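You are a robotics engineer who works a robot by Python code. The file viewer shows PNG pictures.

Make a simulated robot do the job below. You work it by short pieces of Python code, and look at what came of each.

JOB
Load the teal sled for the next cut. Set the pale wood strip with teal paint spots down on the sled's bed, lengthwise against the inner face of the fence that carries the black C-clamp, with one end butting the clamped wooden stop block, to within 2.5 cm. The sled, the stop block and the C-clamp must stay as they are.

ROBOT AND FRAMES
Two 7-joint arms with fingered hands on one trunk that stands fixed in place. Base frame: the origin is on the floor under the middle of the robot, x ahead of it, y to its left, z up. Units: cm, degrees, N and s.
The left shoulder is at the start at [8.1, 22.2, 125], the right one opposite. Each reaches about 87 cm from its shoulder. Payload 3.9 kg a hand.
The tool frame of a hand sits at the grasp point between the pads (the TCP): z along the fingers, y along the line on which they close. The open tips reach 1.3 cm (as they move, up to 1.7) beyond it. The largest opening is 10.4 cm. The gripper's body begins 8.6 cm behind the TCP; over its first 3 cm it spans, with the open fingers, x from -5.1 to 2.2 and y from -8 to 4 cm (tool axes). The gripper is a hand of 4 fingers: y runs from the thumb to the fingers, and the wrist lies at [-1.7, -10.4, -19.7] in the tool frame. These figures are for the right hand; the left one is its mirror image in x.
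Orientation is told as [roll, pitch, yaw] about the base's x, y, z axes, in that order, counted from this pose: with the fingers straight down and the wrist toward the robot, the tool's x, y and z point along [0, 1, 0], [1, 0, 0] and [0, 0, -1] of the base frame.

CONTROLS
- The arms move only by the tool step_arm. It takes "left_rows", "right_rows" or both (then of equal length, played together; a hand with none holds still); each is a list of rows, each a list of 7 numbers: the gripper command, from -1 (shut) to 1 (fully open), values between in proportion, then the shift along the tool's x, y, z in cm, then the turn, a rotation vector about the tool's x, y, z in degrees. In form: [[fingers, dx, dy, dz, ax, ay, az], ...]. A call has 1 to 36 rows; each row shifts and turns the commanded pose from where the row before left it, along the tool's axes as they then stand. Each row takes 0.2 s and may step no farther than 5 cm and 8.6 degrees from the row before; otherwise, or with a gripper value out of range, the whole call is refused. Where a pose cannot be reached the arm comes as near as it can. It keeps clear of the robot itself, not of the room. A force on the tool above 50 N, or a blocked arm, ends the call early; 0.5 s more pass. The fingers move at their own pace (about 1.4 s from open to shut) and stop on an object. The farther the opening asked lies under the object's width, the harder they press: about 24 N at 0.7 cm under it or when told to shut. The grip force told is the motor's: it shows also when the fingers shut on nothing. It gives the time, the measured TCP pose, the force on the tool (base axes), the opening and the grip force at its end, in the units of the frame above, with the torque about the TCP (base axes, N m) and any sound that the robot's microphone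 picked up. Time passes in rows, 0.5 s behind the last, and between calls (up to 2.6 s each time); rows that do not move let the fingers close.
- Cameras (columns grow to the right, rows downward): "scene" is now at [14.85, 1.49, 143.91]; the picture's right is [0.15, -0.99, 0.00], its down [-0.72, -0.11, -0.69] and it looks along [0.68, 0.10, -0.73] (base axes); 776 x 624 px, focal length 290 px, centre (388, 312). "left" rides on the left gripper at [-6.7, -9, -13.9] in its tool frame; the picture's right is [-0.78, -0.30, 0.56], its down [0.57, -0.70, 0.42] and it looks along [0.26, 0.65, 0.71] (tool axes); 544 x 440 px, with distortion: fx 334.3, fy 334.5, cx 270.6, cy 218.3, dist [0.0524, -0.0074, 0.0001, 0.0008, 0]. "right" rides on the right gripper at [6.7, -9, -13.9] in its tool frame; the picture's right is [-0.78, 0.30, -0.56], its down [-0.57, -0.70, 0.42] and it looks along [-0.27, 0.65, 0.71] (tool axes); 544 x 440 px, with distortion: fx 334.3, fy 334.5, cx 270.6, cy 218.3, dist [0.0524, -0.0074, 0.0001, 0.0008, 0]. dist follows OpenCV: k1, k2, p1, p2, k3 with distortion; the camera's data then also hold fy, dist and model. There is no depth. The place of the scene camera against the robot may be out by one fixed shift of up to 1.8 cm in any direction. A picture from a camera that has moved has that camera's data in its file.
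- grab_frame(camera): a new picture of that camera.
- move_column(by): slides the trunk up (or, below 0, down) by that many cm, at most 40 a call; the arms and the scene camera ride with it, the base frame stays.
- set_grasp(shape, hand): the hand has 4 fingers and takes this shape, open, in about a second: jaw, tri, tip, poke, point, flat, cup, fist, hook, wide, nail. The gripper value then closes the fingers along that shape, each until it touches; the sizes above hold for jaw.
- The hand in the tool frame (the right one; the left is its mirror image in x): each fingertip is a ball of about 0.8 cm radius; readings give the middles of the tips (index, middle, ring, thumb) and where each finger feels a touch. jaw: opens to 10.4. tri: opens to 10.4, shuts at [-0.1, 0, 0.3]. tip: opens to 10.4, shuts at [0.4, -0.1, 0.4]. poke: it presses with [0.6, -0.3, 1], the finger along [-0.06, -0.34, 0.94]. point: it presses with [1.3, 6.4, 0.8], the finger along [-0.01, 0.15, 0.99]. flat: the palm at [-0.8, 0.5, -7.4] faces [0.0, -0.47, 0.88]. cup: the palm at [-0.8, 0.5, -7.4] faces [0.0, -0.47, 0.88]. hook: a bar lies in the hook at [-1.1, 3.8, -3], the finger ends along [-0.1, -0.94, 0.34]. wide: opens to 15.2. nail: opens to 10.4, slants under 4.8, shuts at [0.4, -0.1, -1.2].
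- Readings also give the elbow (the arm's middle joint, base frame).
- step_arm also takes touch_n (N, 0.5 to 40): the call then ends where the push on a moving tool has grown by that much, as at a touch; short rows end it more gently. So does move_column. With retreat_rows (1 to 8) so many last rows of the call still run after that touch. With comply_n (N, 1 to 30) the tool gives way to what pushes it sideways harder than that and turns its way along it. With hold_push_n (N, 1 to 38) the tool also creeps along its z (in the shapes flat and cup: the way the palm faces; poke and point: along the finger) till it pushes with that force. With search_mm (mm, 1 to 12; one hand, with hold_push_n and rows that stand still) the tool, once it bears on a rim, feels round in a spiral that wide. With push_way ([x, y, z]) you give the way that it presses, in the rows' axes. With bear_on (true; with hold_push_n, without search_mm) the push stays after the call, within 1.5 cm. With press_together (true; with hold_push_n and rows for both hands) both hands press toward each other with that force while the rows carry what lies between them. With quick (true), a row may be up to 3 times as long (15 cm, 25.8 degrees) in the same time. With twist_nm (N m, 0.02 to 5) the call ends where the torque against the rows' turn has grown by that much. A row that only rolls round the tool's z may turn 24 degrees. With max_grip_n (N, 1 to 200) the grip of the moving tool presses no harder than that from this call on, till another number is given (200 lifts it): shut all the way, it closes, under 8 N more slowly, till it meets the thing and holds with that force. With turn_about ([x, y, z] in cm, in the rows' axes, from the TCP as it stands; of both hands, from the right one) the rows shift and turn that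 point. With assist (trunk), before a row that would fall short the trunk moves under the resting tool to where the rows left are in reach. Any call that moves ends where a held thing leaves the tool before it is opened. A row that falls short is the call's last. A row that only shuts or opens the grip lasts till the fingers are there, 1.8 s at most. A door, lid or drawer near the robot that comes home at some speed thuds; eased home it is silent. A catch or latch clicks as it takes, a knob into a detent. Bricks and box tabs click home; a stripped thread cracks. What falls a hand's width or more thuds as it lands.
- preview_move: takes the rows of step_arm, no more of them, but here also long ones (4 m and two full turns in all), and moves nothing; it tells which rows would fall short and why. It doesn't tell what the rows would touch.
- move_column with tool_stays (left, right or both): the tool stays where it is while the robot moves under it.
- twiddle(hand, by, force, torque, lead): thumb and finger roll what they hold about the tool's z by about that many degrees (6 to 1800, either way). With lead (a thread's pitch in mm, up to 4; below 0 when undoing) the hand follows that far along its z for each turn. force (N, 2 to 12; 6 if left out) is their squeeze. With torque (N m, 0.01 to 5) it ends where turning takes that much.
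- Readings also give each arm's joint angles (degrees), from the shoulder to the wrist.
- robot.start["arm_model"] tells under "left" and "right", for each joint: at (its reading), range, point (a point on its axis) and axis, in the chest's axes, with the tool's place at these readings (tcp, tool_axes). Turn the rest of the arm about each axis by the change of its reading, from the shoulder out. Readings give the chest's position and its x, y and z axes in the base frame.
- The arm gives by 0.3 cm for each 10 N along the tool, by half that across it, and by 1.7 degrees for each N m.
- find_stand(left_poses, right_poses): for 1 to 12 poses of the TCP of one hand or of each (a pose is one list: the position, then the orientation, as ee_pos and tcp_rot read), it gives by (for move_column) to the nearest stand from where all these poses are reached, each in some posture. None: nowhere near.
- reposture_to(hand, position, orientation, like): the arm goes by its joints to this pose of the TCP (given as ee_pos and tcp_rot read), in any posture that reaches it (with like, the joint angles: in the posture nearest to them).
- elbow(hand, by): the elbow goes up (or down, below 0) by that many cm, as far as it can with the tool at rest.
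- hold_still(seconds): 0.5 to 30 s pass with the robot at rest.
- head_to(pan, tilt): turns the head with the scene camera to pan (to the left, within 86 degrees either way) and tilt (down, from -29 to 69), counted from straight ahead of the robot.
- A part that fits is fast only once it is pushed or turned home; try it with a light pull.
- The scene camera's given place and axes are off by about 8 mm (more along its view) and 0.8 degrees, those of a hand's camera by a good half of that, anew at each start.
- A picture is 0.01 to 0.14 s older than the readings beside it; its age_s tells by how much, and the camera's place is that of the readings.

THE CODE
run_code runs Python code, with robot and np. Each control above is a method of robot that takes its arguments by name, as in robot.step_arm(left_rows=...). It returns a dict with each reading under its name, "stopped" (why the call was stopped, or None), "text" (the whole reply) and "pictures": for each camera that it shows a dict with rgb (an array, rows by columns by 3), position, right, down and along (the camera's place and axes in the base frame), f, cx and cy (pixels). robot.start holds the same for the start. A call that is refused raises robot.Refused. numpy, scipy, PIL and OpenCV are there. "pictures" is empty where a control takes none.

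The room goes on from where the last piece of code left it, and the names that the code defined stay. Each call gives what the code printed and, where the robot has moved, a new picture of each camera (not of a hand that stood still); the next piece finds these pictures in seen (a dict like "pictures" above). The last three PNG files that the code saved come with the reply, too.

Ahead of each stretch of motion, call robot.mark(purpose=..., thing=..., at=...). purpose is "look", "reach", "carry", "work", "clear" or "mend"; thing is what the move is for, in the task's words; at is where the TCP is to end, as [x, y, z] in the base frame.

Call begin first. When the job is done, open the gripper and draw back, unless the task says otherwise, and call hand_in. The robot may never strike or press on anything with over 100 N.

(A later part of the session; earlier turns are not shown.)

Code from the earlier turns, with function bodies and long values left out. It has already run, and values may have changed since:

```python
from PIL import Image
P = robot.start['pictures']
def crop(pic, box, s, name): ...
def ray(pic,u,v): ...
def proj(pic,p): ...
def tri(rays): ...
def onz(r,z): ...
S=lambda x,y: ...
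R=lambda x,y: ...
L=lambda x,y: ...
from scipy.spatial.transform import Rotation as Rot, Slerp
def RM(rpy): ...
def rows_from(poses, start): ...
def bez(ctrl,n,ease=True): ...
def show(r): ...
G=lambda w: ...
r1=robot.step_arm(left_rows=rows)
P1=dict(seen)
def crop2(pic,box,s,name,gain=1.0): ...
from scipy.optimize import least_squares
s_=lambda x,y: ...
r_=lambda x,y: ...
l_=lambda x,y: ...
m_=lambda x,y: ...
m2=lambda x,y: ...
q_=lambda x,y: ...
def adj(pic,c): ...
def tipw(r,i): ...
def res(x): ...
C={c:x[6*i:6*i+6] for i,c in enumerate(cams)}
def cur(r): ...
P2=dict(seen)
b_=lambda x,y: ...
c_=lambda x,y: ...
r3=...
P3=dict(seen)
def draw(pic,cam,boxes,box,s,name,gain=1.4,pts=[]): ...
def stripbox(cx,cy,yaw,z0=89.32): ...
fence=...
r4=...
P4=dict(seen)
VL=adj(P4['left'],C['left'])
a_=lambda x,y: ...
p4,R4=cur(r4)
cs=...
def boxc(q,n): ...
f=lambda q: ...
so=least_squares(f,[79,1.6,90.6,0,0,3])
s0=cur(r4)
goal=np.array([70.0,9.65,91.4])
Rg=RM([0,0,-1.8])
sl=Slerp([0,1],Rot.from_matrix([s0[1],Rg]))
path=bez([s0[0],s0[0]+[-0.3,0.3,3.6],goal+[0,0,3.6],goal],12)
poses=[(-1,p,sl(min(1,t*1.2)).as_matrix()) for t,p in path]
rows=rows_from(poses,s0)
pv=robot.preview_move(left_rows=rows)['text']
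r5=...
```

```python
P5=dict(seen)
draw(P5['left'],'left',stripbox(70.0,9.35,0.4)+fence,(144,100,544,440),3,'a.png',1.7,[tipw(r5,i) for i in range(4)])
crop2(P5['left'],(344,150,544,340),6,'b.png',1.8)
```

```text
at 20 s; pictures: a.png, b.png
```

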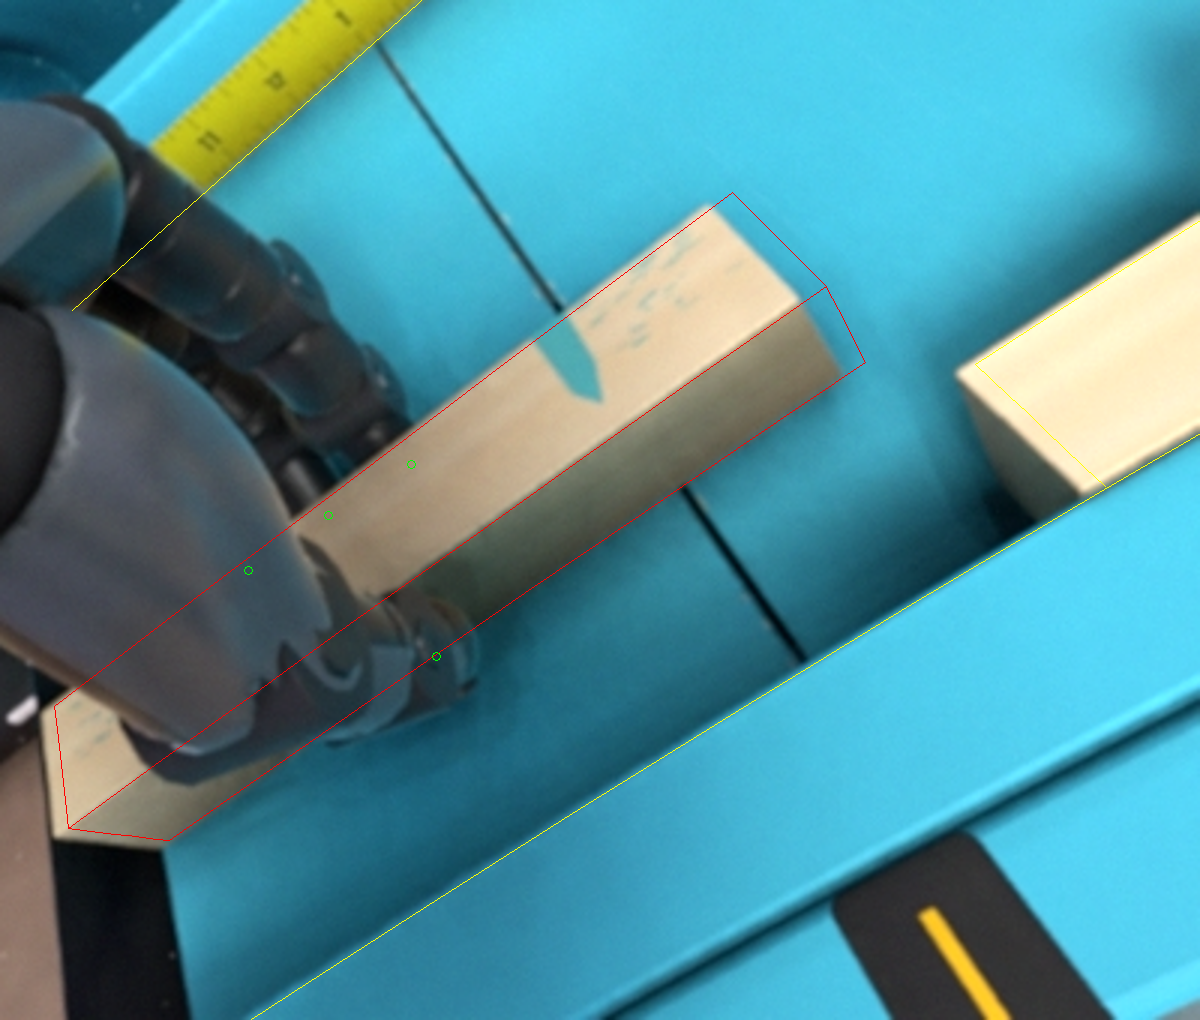

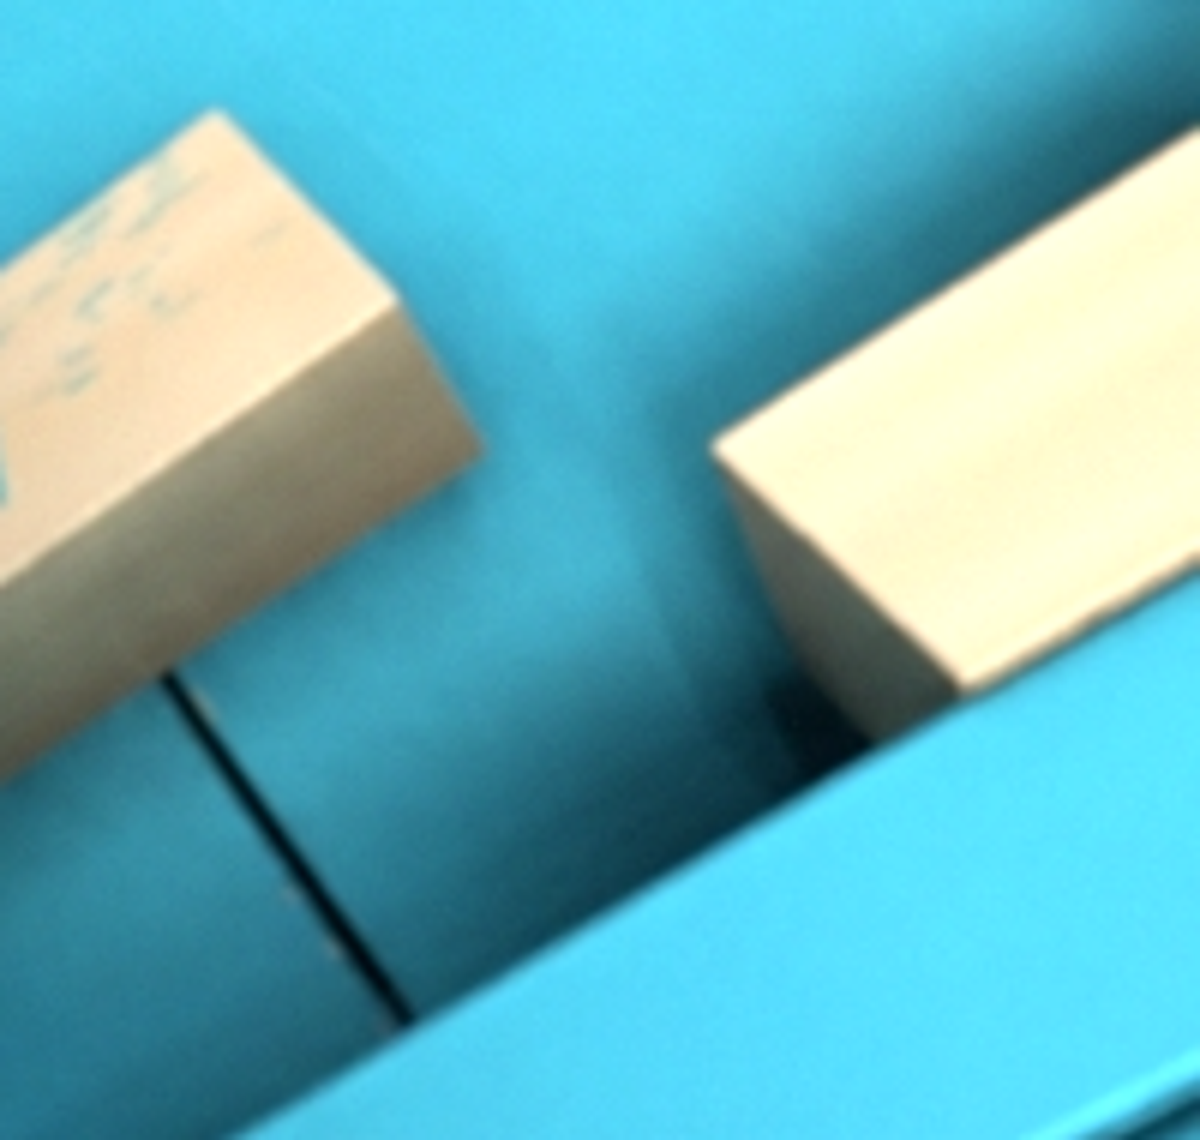

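```python
for r,Pk in ((r1,P1),(r3,P3),(r4,P4),(r5,P5)):
    p,Rm=cur(r); print('cam in tool',(Rm.T@(Pk['left']['position']-p)).round(2),(Rm.T@Pk['left']['along']).round(4))
VL=adj(P5['left'],C['left']); a_=lambda x,y: ray(VL,144+x/3-.5,100+y/3-.5); b_=lambda x,y: ray(VL,344+x/6-.5,150+y/6-.5)
for dz in (0,0.25):
    print('dz',dz)
    for n,r,z in [('sFRt',b_(217,107),91.88),('sNRt',b_(399,297),91.88),('sNRb',b_(485,452),89.32),('sNLt',a_(55,836),91.88),('sNLb',a_(163,850),89.32),('stFLt',b_(711,447),93),('stNLt',b_(963,692),93),('stFLb',b_(800,668),89.32),('stb',b_(872,745),89.32),('fence',b_(1198,565),92.86),('fence',b_(230,1138),92.86),('fence',a_(250,1018),92.86),('kerf',b_(408,1022),89.32),('kerf',b_(168,676),89.32)]:
        print(' ',n,onz(r,z+dz).round(2))
```

```text
cam in tool [ -6.79  -8.87 -13.99] [0.2647 0.6473 0.7148]
cam in tool [ -6.83  -8.93 -13.96] [0.2663 0.6489 0.7128]
cam in tool [ -7.05  -8.9  -14.02] [0.265  0.6491 0.7131]
cam in tool [ -6.64  -8.86 -14.07] [0.2655 0.6473 0.7146]
dz 0
  sFRt [71.35  1.88 91.88]
  sNRt [68.94  1.87 91.88]
  sNRb [68.88  1.89 89.32]
  sNLt [68.78 17.53 91.88]
  sNLb [68.66 17.39 89.32]
  stFLt [66.21  1.33 93.  ]
  stNLt [64.36  1.35 93.  ]
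  stFLb [66.16  1.33 89.32]
  stb [65.49  1.35 89.32]
  fence [64.37  0.11 92.86]
  fence [64.34  5.91 92.86]
  fence [64.22 13.35 92.86]
  kerf [65.46  5.   89.32]
  kerf [68.78  5.   89.32]
dz 0.25
  sFRt [71.15  1.92 92.13]
  sNRt [68.78  1.9  92.13]
  sNRb [68.75  1.92 89.57]
  sNLt [68.63 17.27 92.13]
  sNLb [68.54 17.17 89.57]
  stFLt [66.1   1.38 93.25]
  stNLt [64.29  1.39 93.25]
  stFLb [66.08  1.36 89.57]
  stb [65.41  1.38 89.57]
  fence [64.29  0.18 93.11]
  fence [64.27  5.86 93.11]
  fence [64.15 13.16 93.11]
  kerf [65.39  4.98 89.57]
  kerf [68.65  4.98 89.57]
at 20 s; pictures: none, as the robot has not moved
```

```python
s0=cur(r5)
#        pitch  w    xf    yf    zf   yaw
plan=[(0,  3.2,72.45,9.64,90.93,-1.8),
      (4,  3.2,72.45,9.64,90.95,-1.2),
      (10, 3.3,72.45,9.64,91.0,-0.5),
      (17, 3.7,72.4,9.64,91.05,0.3),
      (23, 4.3,72.35,9.64,91.1,1.0),
      (27, 5.2,72.25,9.64,91.1,1.5),
      (29, 6.3,72.1,9.64,91.0,1.8),
      (29, 7.3,71.85,9.64,90.9,1.8),
      (29, 7.8,71.5,9.64,90.85,1.8)]
for xf,yf in [(71.0,9.64),(70.5,9.63),(70.0,9.63),(69.5,9.62),(69.0,9.62),(68.55,9.58),(68.15,9.44),(67.85,9.32),(67.62,9.22),(67.46,9.14),(67.34,9.08),(67.24,9.03),(67.15,8.98),(67.07,8.94),(66.99,8.9),(66.91,8.87),(66.83,8.85),(66.75,8.84)]:
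    plan.append((29,7.8,xf,yf,90.85,1.8))
poses=[]
for th,w,xf,yf,zf,yw in plan:
    Rm=RM([0,th,yw]); poses.append((G(w),np.array([xf,yf,zf])-Rm@[0,w/2+0.85,0.37],Rm))
def dist(p):
    dx=max(62.3-p[0],p[0]-64.35,0); dz=max(p[2]-93.1,0); return np.hypot(dx,dz)
for i,(g,p,Rm) in enumerate(poses[:14]):
    o=[]
    for j in (i,min(i+1,len(plan)-1)):
        yt=-(plan[j][1]/2+0.85)
        o.append(round(min(dist(p+Rm@[0,yt,0.3])-1.1,dist(p+Rm@[0,0.8*yt-1.1,-2.2])-1.2),2))
    print(i,p.round(2),(p+Rm@[0,-(plan[i][1]/2+0.85),0.3]).round(2),o)
rows=rows_from(poses,s0); print(len(rows))
print(robot.preview_move(left_rows=rows)['text'])
```

```text
0 [70.    9.72 91.3 ] [67.55  9.79 91.  ] [np.float64(1.42), np.float64(1.42)]
1 [70.03  9.69 91.49] [67.57  9.74 91.36] [np.float64(1.7), np.float64(1.66)]
2 [70.05  9.66 91.8 ] [67.54  9.68 91.94] [np.float64(2.09), np.float64(1.89)]
3 [69.93  9.63 92.19] [67.26  9.61 92.7 ] [np.float64(1.81), np.float64(1.52)]
4 [69.73  9.59 92.61] [66.86  9.54 93.51] [np.float64(1.44), np.float64(1.07)]
5 [69.34  9.56 93.  ] [66.14  9.48 94.29] [np.float64(1.05), np.float64(0.84)]
6 [68.78  9.54 93.26] [65.14  9.42 94.94] [np.float64(0.9), np.float64(1.01)]
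7 [68.1   9.52 93.41] [64.02  9.39 95.32] [np.float64(1.12), np.float64(1.25)]
8 [67.53  9.52 93.48] [63.23  9.38 95.52] [np.float64(1.32), np.float64(1.32)]
9 [67.03  9.52 93.48] [62.73  9.38 95.52] [np.float64(1.32), np.float64(1.32)]
10 [66.53  9.51 93.48] [62.23  9.37 95.52] [np.float64(1.32), np.float64(1.32)]
11 [66.03  9.51 93.48] [61.73  9.37 95.52] [np.float64(1.38), np.float64(1.38)]
12 [65.53  9.5  93.48] [61.23  9.36 95.52] [np.float64(1.54), np.float64(1.54)]
13 [65.03  9.5  93.48] [60.73  9.36 95.52] [np.float64(1.78), np.float64(1.78)]
27
every row is in reach
left fingertips at the last pose, as now bent (base frame): [[63.9, 7.8, 92.5], [63.9, 9.7, 92.5], [63.9, 11.7, 92.8], [60.8, 8.5, 94.3]]
at 20 s; pictures: scene
```

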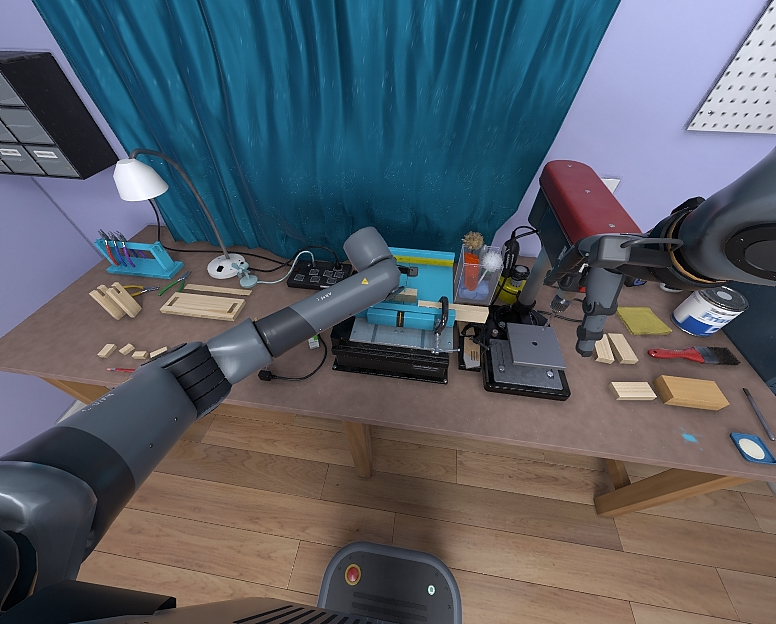

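```python
A=[(G(3.2),s0[0],s0[1])]+poses[1:12]+[(poses[12][0],poses[12][1]+[0.2,0,0],poses[12][2])]
rows=rows_from(A,s0)
robot.mark(purpose='work',thing='pale wood strip with teal paint spots, against the fence',at=A[-1][1].round(2).tolist())
r6=robot.step_arm(left_rows=rows,touch_n=3)
print(r6['text']); print(A[-1][1],[tipw(r6,i).round(2) for i in range(4)])
```

```text
t: 23.8
left_ee_pos: [65.85, 9.4, 93.58]
left_tcp_rot: [0.1, 28.6, 2.1]
left_wrist_force: [0.1, -0.5, 0.2]
left_ft_torque: [0.03, -0.03, 0.01]
left_width: 7.99
left_finger_force: 0.1
left_shape: jaw
left_fingertips: [[-1.07, 4.72, 0.41], [1.08, 4.67, 0.46], [3.35, 4.75, 0.12], [-0.07, -4.79, 0.25]]
left_joint angles: [57.8, 21.6, -42.4, 64.1, 47.3, -90.9, 41.5]
left_elbow: [34.32, 26.34, 112.98]
right_ee_pos: [44.21, -18.45, 115.86]
right_tcp_rot: [0.0, 0.0, 0.1]
right_wrist_force: [0.9, 0.8, 1.5]
right_ft_torque: [0.04, 0.01, -0.01]
right_width: 10.37
right_finger_force: 0.1
right_shape: jaw
right_fingertips: [[1.13, 5.94, 0.27], [-1.11, 6.03, 0.43], [-3.54, 5.99, -0.02], [0.02, -5.97, 0.05]]
right_joint angles: [43.6, 86.0, -16.2, 130.2, -102.8, 86.6, -126.2]
right_elbow: [18.07, -49.52, 127.11]
left joints allow a turn about the tool's z of: [60.0, -50.0]
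trunk travel left (down, up): [-70.0, 24.0]
chest position: [-0.02, -0.05, 124.75]
chest axes: [[1.0, 0.0, -0.0001], [0.0, 1.0, 0.0], [0.0001, 0.0, 1.0]]
head pan, tilt: [8.6, 46.7]
[65.7268974   9.49514022 93.47645499] [array([69.83,  8.48, 90.96]), array([69.69, 10.62, 90.94]), array([69.84, 12.9 , 91.21]), array([61.53,  9.17, 95.65])]
at 24 s; pictures: scene, left
```

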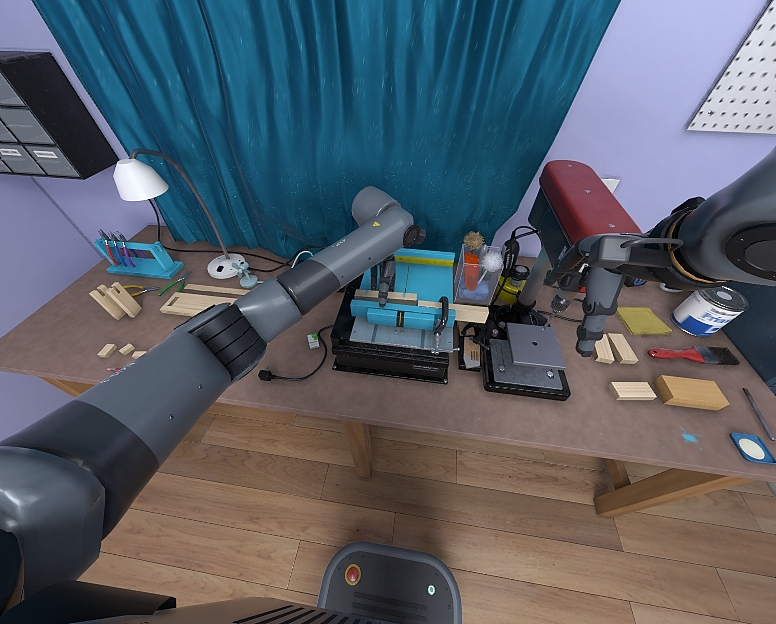

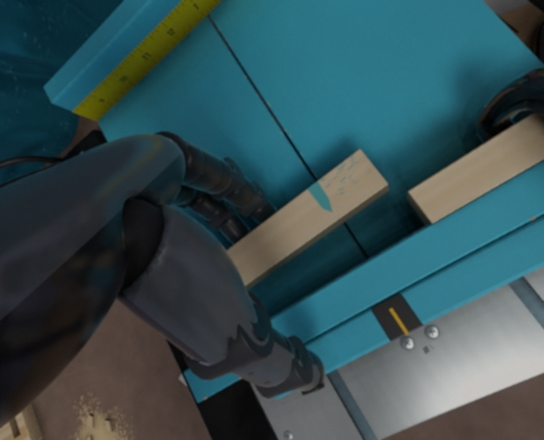

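```python
P6=dict(seen)
crop2(P6['left'],(200,120,500,380),4,'a.png',1.7)
```

```text
at 24 s; pictures: a.png
```

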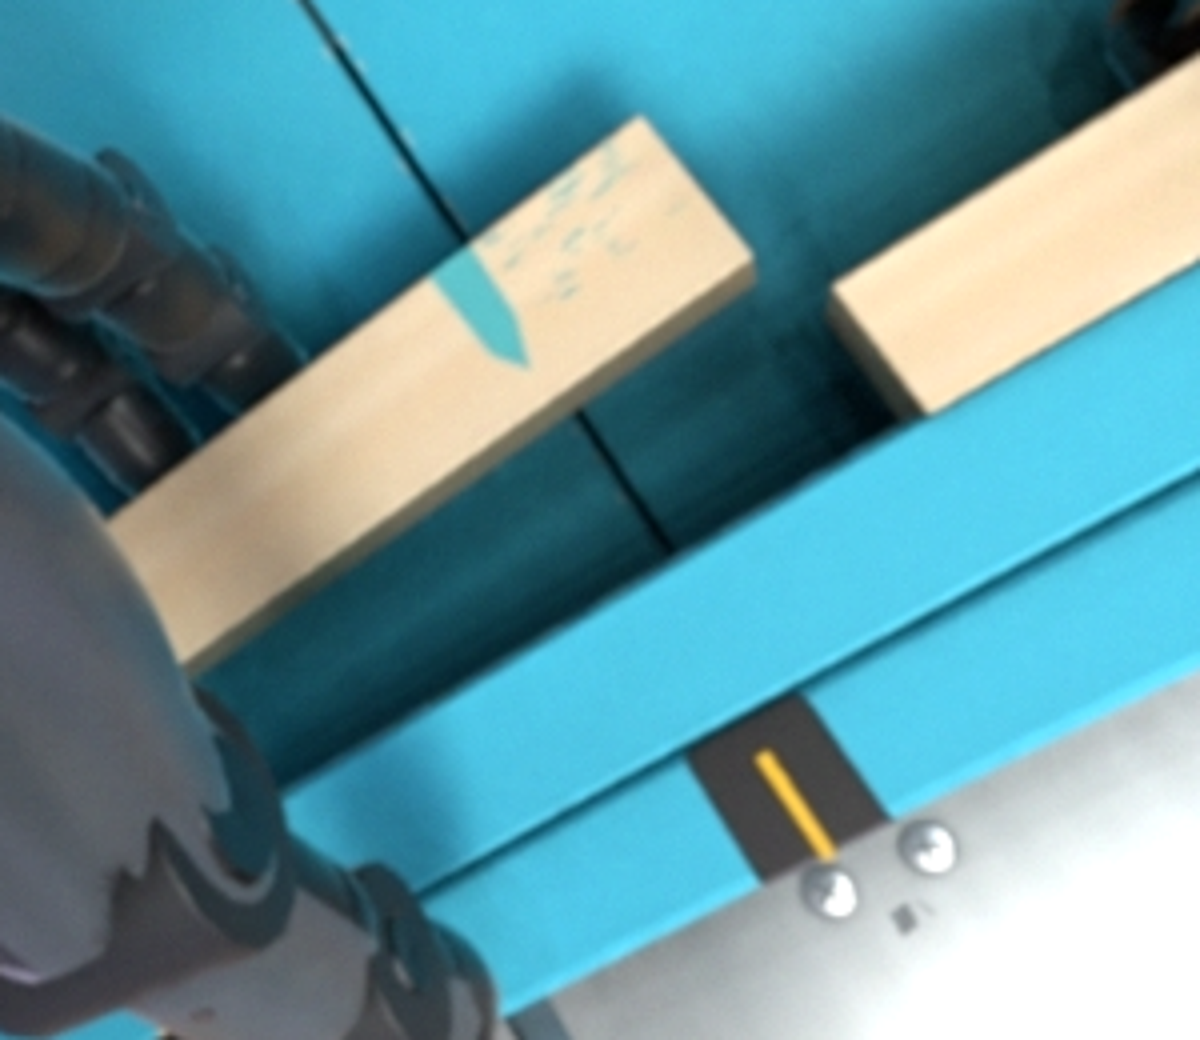

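```python
VL=adj(P6['left'],C['left']); a_=lambda x,y: ray(VL,200+x/4-.5,120+y/4-.5)
for n,r,z in [('sFRt',a_(641,115),91.9),('sNRt',a_(753,257),91.9),('sNRb',a_(756,286),89.35),('sN',a_(185,665),91.9),('sF',a_(106,520),91.9),('stFLt',a_(832,286),93),('stNLt',a_(928,415),93),('fence',a_(1198,262),92.88),('fence',a_(672,553),92.88),('fence',a_(282,798),92.88),('kerf',a_(668,548),89.35)]:
    print(' ',n,onz(r,z).round(2))
```

```text
sFRt [69.36  1.84 91.9 ]
  sNRt [66.95  1.73 91.9 ]
  sNRb [66.9   1.77 89.35]
  sN [66.42 11.53 91.9 ]
  sF [68.93 11.53 91.9 ]
  stFLt [66.01  1.27 93.  ]
  stNLt [64.18  1.26 93.  ]
  fence [64.17 -1.84 92.88]
  fence [64.28  4.56 92.88]
  fence [64.11 10.74 92.88]
  kerf [64.32  4.92 89.35]
at 24 s; pictures: none, as the robot has not moved
```

```python
s0=cur(r6); ft=np.array([0,4.7,0.43]); f0=s0[0]+s0[1]@ft
seq=[(-0.45,0,-1.0),(-0.9,0,-2.0),(-1.3,-0.13,-2.2),(-1.65,-0.28,-2.2),(-1.92,-0.41,-2.2),(-2.1,-0.5,-2.2),(-2.22,-0.56,-2.2),(-2.31,-0.61,-2.2),(-2.39,-0.65,-2.2),(-2.46,-0.69,-2.2),(-2.53,-0.72,-2.2),(-2.6,-0.75,-2.2),(-2.67,-0.77,-2.2),(-2.74,-0.78,-2.2)]
A=[]
for dx,dy,dyaw in seq:
    Rm=Rot.from_euler('z',dyaw,degrees=True).as_matrix()@s0[1]
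    A.append((G(7.8),f0+[dx,dy,0]-Rm@ft,Rm))
rows=rows_from(A,s0)
robot.mark(purpose='work',thing='pale wood strip with teal paint spots, against the fence and the stop block',at=A[8][1].round(2).tolist())
r7=robot.step_arm(left_rows=rows,touch_n=2)
print(r7['text']); print([tipw(r7,i).round(2) for i in range(4)])
P7=dict(seen) 
crop2(r7['pictures']['left'] if r7['pictures'] else robot.grab_frame(camera='left')['pictures']['left'],(200,100,500,360),4,'a.png',1.7)
```

```text
t: 27.1
left_ee_pos: [63.12, 8.71, 93.67]
left_tcp_rot: [0.2, 28.8, 0.2]
left_wrist_force: [2.4, 1.0, -0.5]
left_ft_torque: [0.01, -0.06, 0.03]
left_width: 7.94
left_finger_force: 0.0
left_shape: jaw
left_fingertips: [[-1.07, 4.72, 0.41], [1.08, 4.67, 0.46], [3.35, 4.75, 0.12], [-0.07, -4.79, 0.25]]
left_touch: [[-1.11, 4.1, 0.7], [1.11, 4.13, 0.69], -, -]
left_joint angles: [53.4, 23.7, -41.8, 74.1, 46.3, -94.1, 43.4]
left_elbow: [33.14, 27.72, 111.26]
right_ee_pos: [44.19, -18.39, 115.71]
right_tcp_rot: [0.0, 0.0, 0.1]
right_wrist_force: [-0.6, -0.2, -0.1]
right_ft_torque: [-0.01, -0.03, 0.03]
right_width: 10.37
right_finger_force: 0.1
right_shape: jaw
right_fingertips: [[1.13, 5.94, 0.27], [-1.11, 6.03, 0.43], [-3.54, 5.99, -0.02], [0.02, -5.97, 0.05]]
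right_joint angles: [43.6, 86.0, -16.2, 130.2, -102.8, 86.6, -126.2]
right_elbow: [18.07, -49.52, 127.11]
left joints allow a turn about the tool's z of: [70.0, -60.0]
trunk travel left (down, up): [-70.0, 24.0]
chest position: [0.03, -0.06, 124.74]
chest axes: [[1.0, 0.0, -0.0006], [0.0, 1.0, 0.0], [0.0006, 0.0, 1.0]]
head pan, tilt: [8.6, 46.7]
[array([67.06,  7.66, 91.03]), array([66.99,  9.81, 91.02]), array([67.22, 12.07, 91.29]), array([58.8 ,  8.63, 95.76])]
at 27 s; pictures: scene, left, a.png
```

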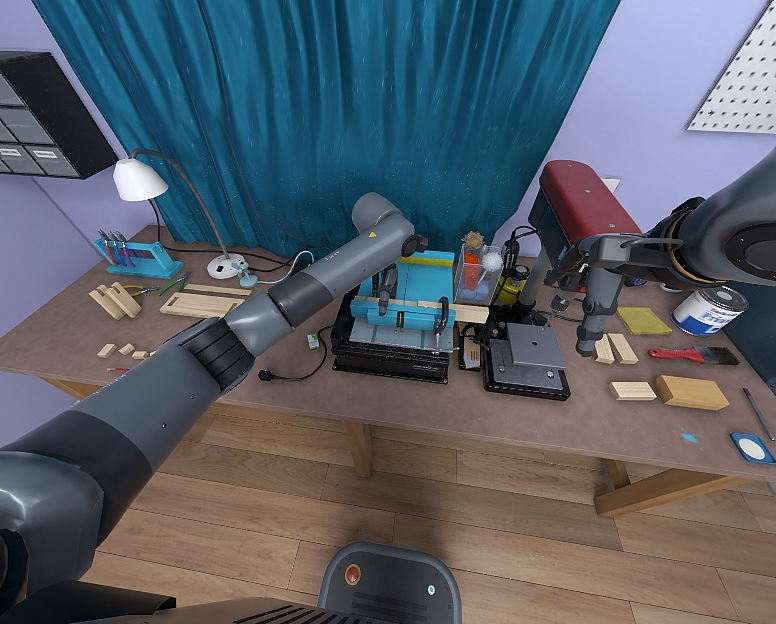

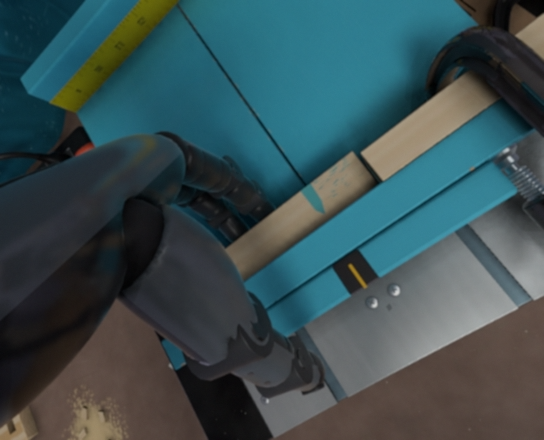

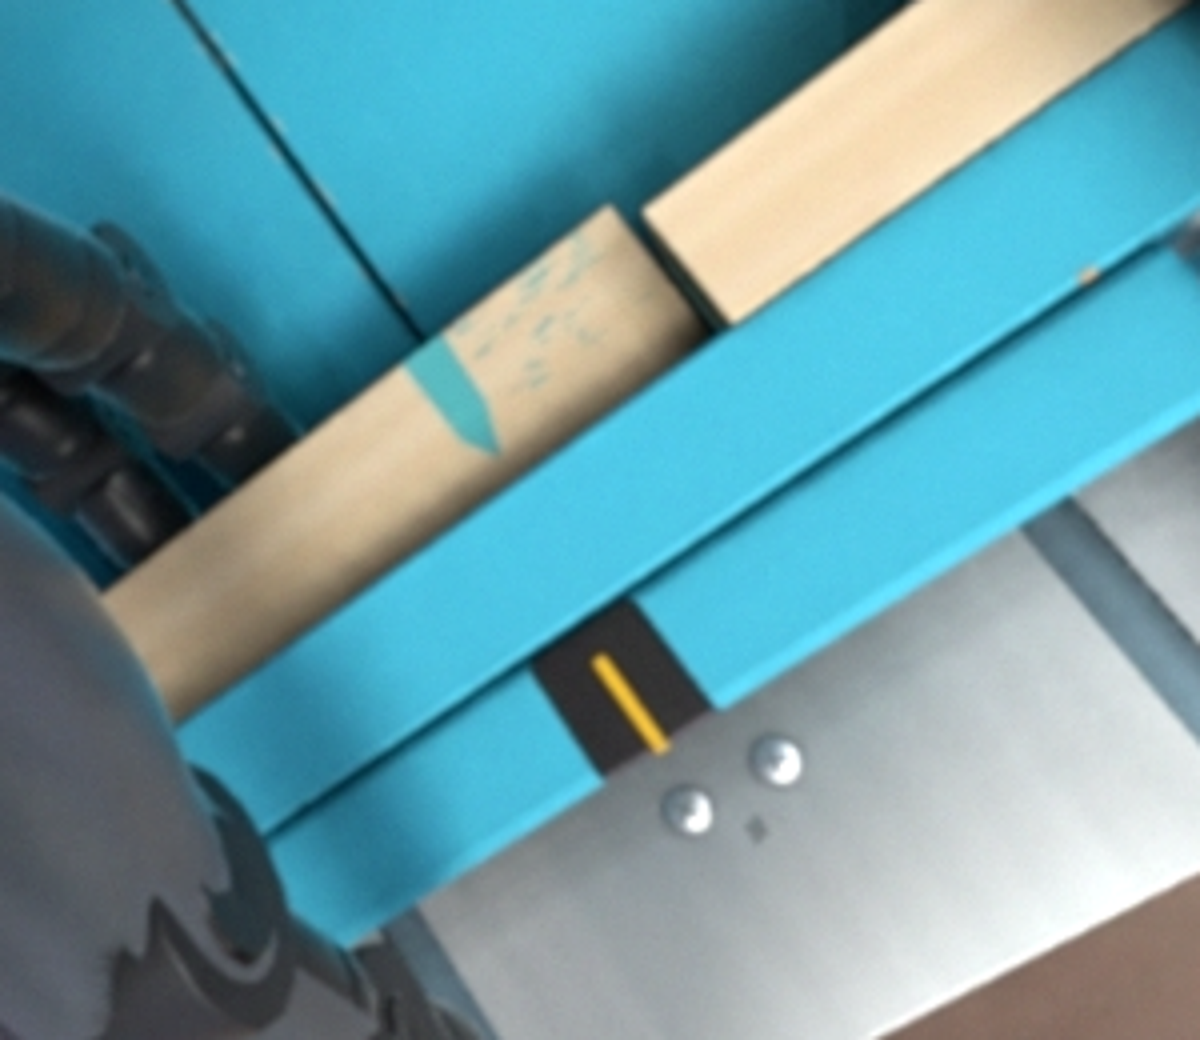

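```python
P7=dict(seen)
VL=adj(P7['left'],C['left']); a_=lambda x,y: ray(VL,200+x/4-.5,100+y/4-.5)
for n,r,z in [('sFRt',a_(611,204),91.9),('s end',a_(708,334),91.9),('sF',a_(103,596),91.9),('stFLt',a_(642,211),93),('stNLt',a_(731,323),93),('fence',a_(1185,2),92.88),('fence',a_(700,345),92.88),('fence',a_(177,728),92.88),('kerf',a_(420,338),89.35)]:
    print(' ',n,onz(r,z).round(2))
```

```text
sFRt [66.49  1.31 91.9 ]
  s end [64.29  1.34 91.9 ]
  sF [66.38 10.68 91.9 ]
  stFLt [65.88  1.11 93.  ]
  stNLt [64.07  1.09 93.  ]
  fence [64.12 -4.62 92.88]
  fence [64.09  1.53 92.88]
  fence [63.93 10.28 92.88]
  kerf [67.31  4.76 89.35]
at 27 s; pictures: none, as the robot has not moved
```

```python
s0=cur(r7)
A=[(G(7.8),s0[0]+[0,-0.2,0],s0[1]),(G(7.8),s0[0]+[0,-0.4,0],s0[1])]
robot.mark(purpose='work',thing='pale wood strip with teal paint spots, against the stop block',at=A[-1][1].round(2).tolist())
r8=robot.step_arm(left_rows=rows_from(A,s0),touch_n=5); show(r8)
P8=r8['pictures']['left'] if 'left' in r8['pictures'] else robot.grab_frame(camera='left')['pictures']['left']
crop2(P8,(280,110,430,240),8,'a.png',1.7)
s0=cur(r8); p0=s0[0]; goal=np.array([59.0,13.0,108.0])
sl=Slerp([0,1],Rot.from_matrix([s0[1],RM([0,10,0])]))
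A=[(G(7.8),p0+[0.45,0,0.05],s0[1]),(G(8.2),p0+[0.8,0,0.8],s0[1])]
for t,p in bez([p0+[0.8,0,0.8],p0+[1.5,0,9],goal],8):
    A.append((G(8.2+2.2*min(1,1.5*t)),p,sl(t).as_matrix()))
rows=rows_from(A,s0)
pv=robot.preview_move(left_rows=rows)['text']; print(pv)
if 'every row is in reach' in pv:
    robot.mark(purpose='clear',thing='pale wood strip with teal paint spots',at=goal.tolist())
    r9=robot.step_arm(left_rows=rows); show(r9)
```

```text
stopped None
t 27.9
left_ee_pos [63.08, 8.46, 93.53]
left_tcp_rot [0.2, 28.7, 0.2]
left_wrist_force [2.6, 0.2, 0.6]
left_ft_torque [0.01, -0.06, 0.0]
left_width 7.97
left_finger_force 0.1
left_fingertips [[-1.07, 4.72, 0.41], [1.08, 4.67, 0.46], [3.35, 4.75, 0.12], [-0.07, -4.79, 0.25]]
left_joint angles [53.7, 23.3, -42.0, 73.6, 46.1, -94.0, 43.6]
chest position [0.02, -0.05, 124.75]
['left_touch: [[-1.15, 4.12, 0.69], [1.07, 4.03, 0.68], -, -]']
every row is in reach
left fingertips at the last pose, as now bent (base frame): [[63.5, 11.8, 106.9], [63.5, 14.0, 106.9], [63.6, 16.3, 107.2], [54.2, 13.0, 108.6]]
stopped None
t 30.4
left_ee_pos [58.94, 13.09, 108.12]
left_tcp_rot [-0.2, 9.9, -0.6]
left_wrist_force [1.0, 0.6, -0.1]
left_ft_torque [0.02, 0.04, -0.02]
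left_width 9.38
left_finger_force 0.0
left_fingertips [[-1.17, 5.9, 0.17], [1.05, 6.04, 0.38], [3.48, 6.06, 0.11], [0.0, -5.98, 0.14]]
left_joint angles [46.4, 38.2, -30.7, 110.7, 42.1, -103.4, 50.4]
chest position [-0.04, -0.03, 124.71]
[]
at 30 s; pictures: scene, left, a.png
```

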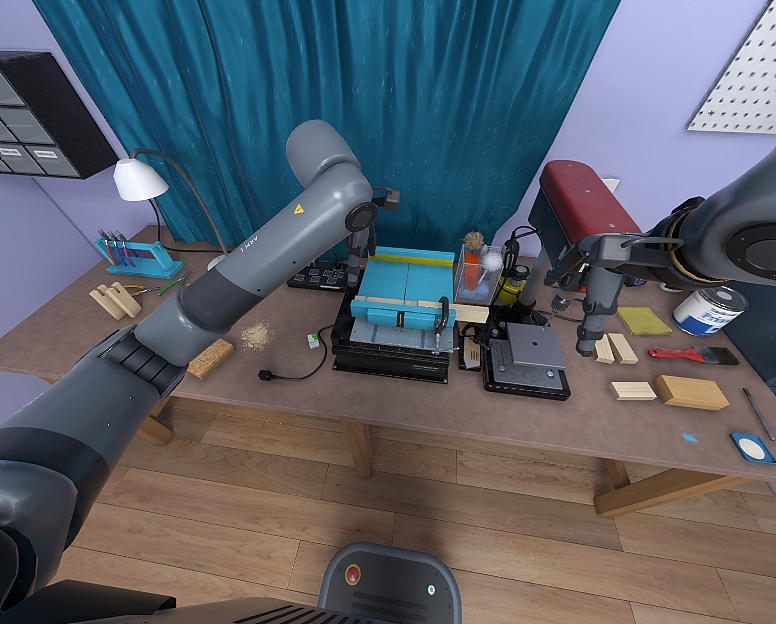

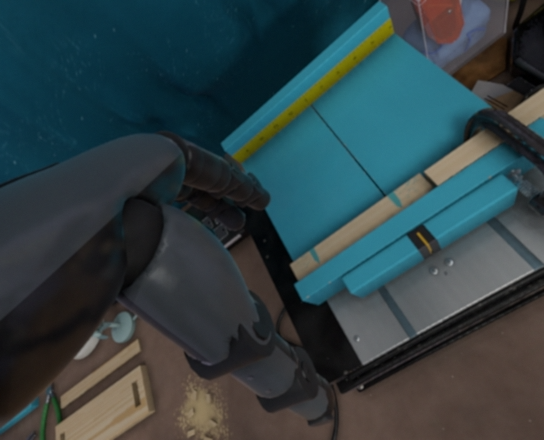

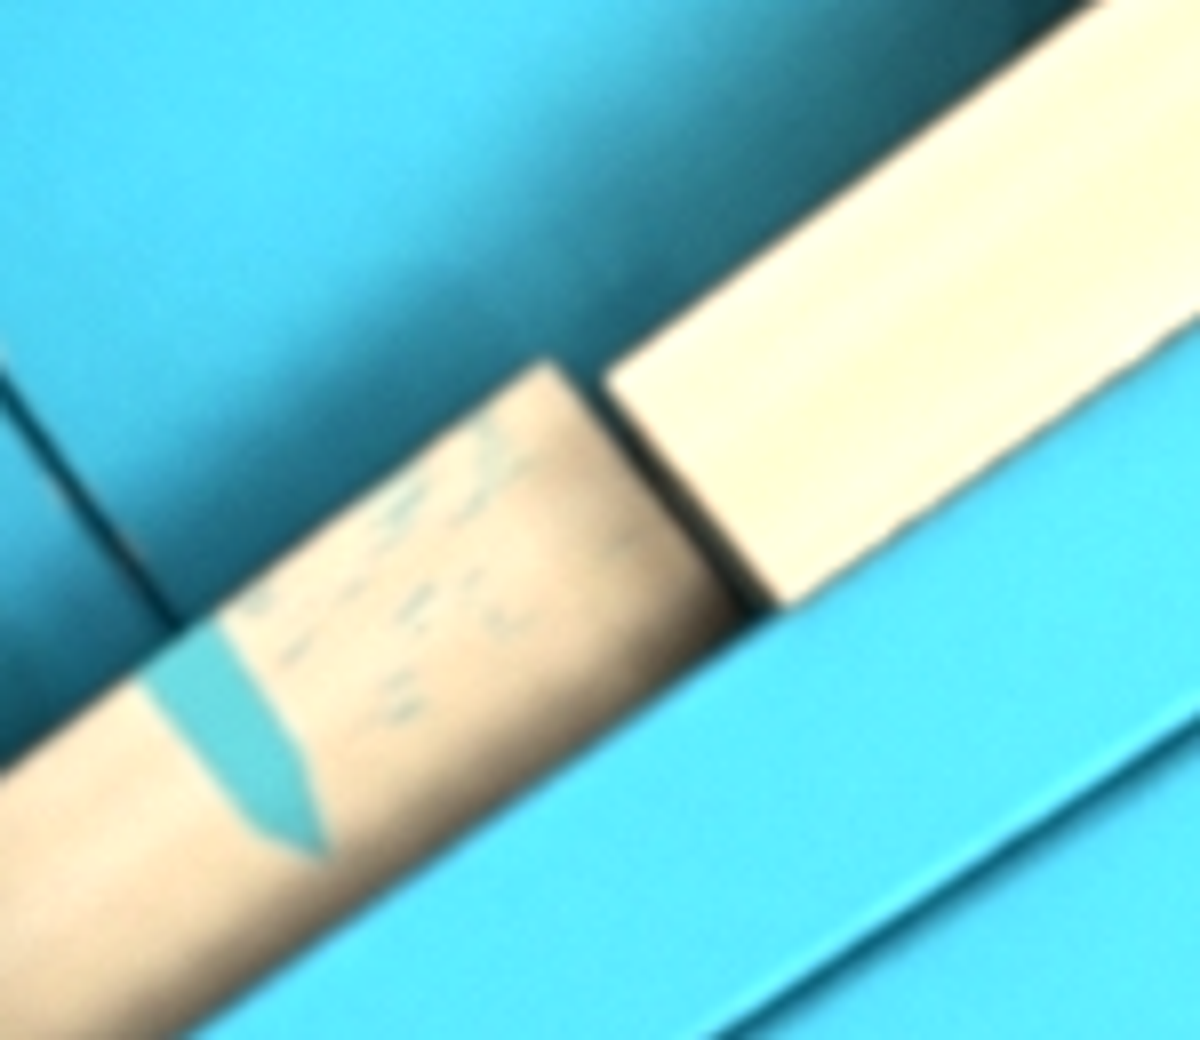

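```python
P9=dict(seen)
VL=adj(P8,C['left']); a_=lambda x,y: ray(VL,280+x/8-.5,110+y/8-.5)
print('strip end',onz(a_(548,355),91.9).round(2),'stop end',onz(a_(603,376),93).round(2),'fence',onz(a_(740,640),92.88).round(2))
draw(P9['left'],'left',stripbox(65.45,9.15,0.5)+fence,(270,90,544,330),4,'a.png',1.5)
a=Image.fromarray(P['scene']['rgb']).crop((330,230,510,370)).resize((900,700),Image.BICUBIC)
b=Image.fromarray(P9['scene']['rgb']).crop((330,230,510,370)).resize((900,700),Image.BICUBIC)
im=Image.new('RGB',(1800,700)); im.paste(a,(0,0)); im.paste(b,(900,0)); im.save('b.png')
```

```text
strip end [66.44  1.33 91.9 ] stop end [65.81  1.18 93.  ] fence [63.96  1.49 92.88]
at 30 s; pictures: a.png, b.png
```

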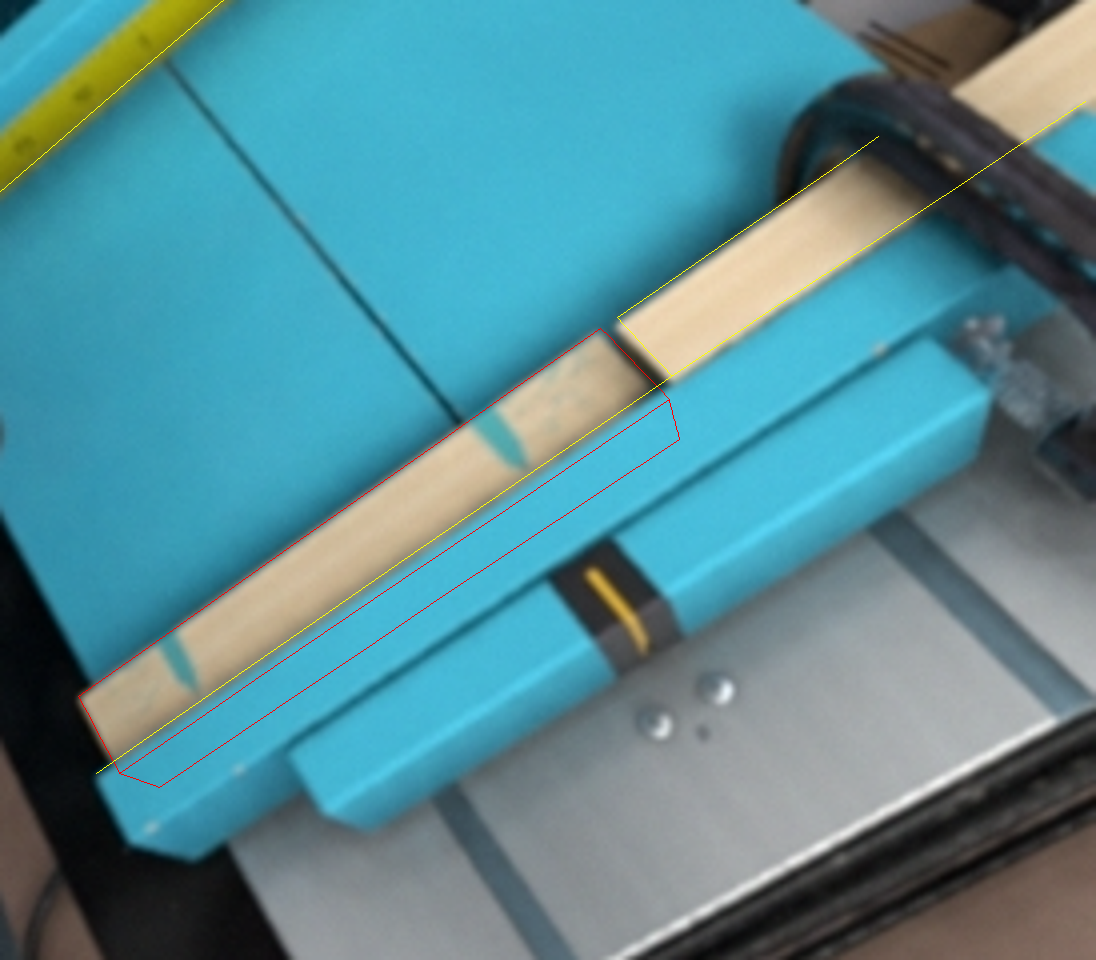

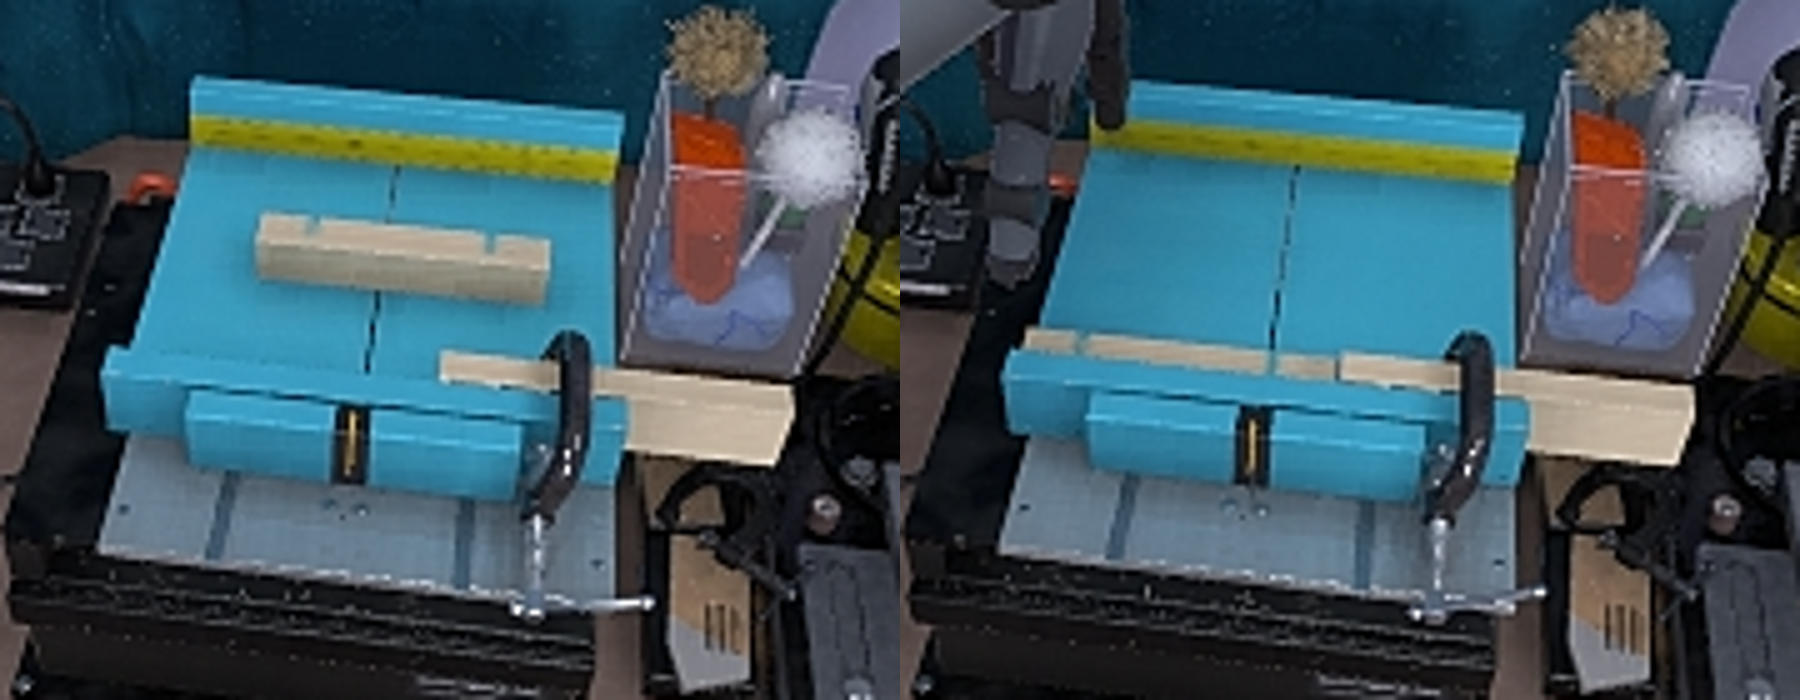

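```python
Rn=robot.grab_frame(camera='right')['pictures']['right']
ims=[Image.fromarray(p['rgb']).crop((40,120,170,250)).resize((390,390),Image.BICUBIC) for p in (P['right'],P1['right'],P2['right'],P3['right'],Rn)]
im=Image.new('RGB',(390*3,780))
for i,a in enumerate(ims): im.paste(a,(390*(i%3),390*(i//3)))
im.save('a.png')
ims=[Image.fromarray(p['scene']['rgb']).crop((422,325,470,365)).resize((384,320),Image.BICUBIC) for p in (P,P1,P2,P3,P4,P5,P6,P7,P9)]
im=Image.new('RGB',(384*3,960))
for i,a in enumerate(ims): im.paste(a,(384*(i%3),320*(i//3)))
im.save('b.png')
```

```text
at 32 s; pictures: a.png, b.png
```

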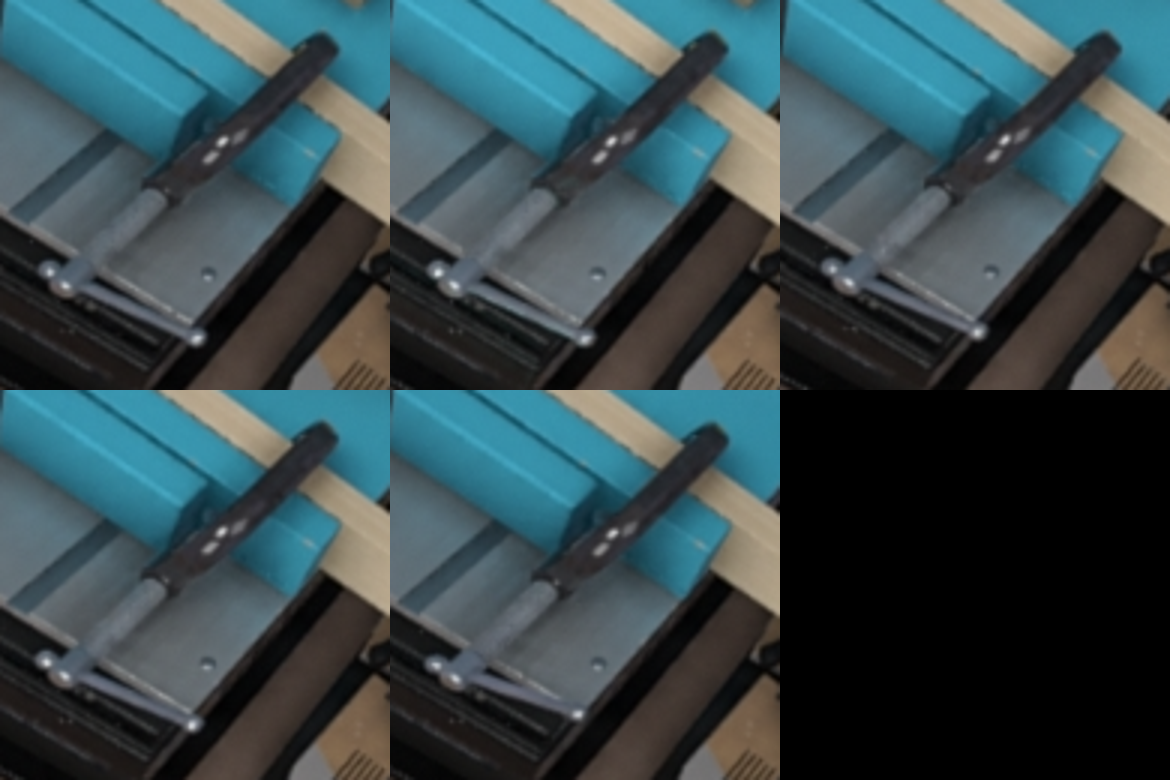

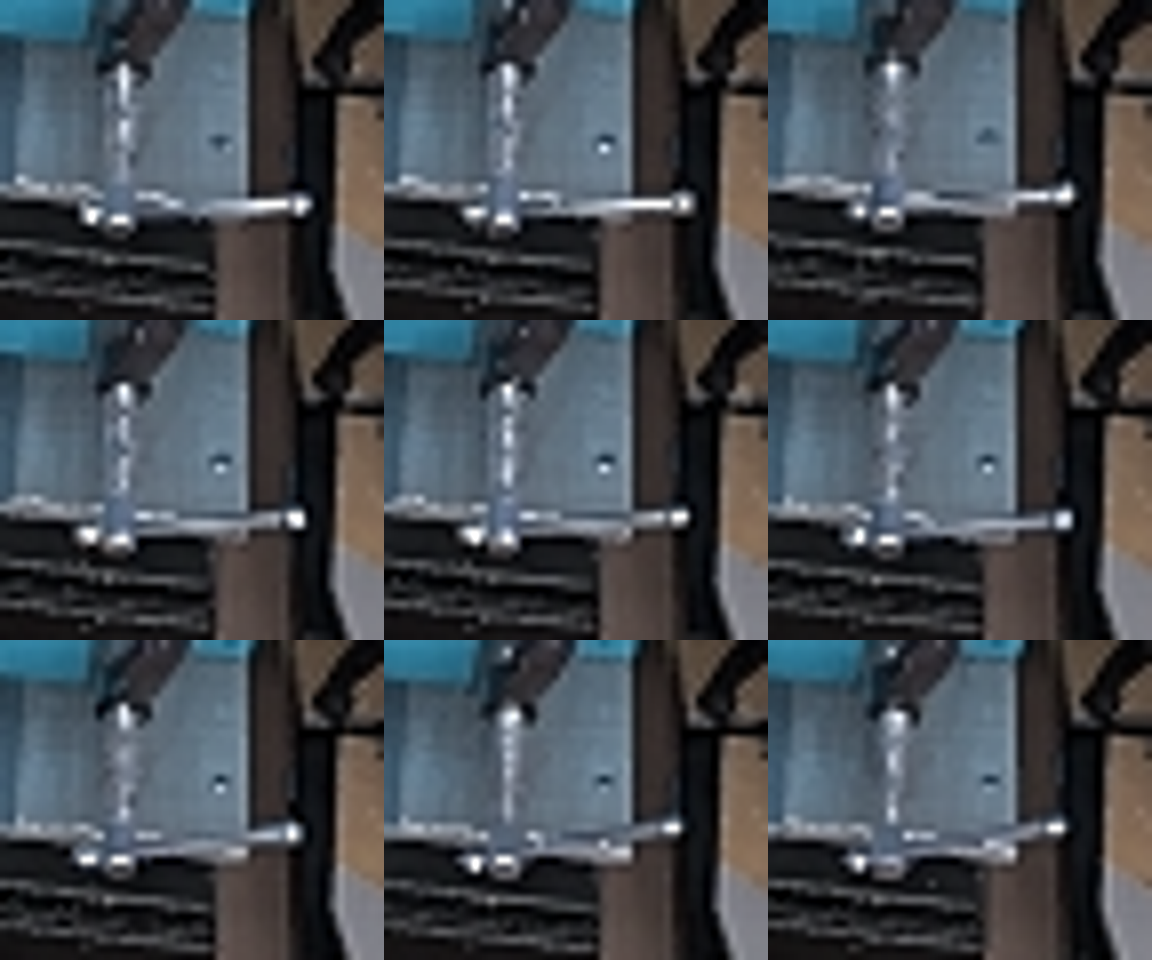

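Request:
hand_in()

```text
Handed in.
```

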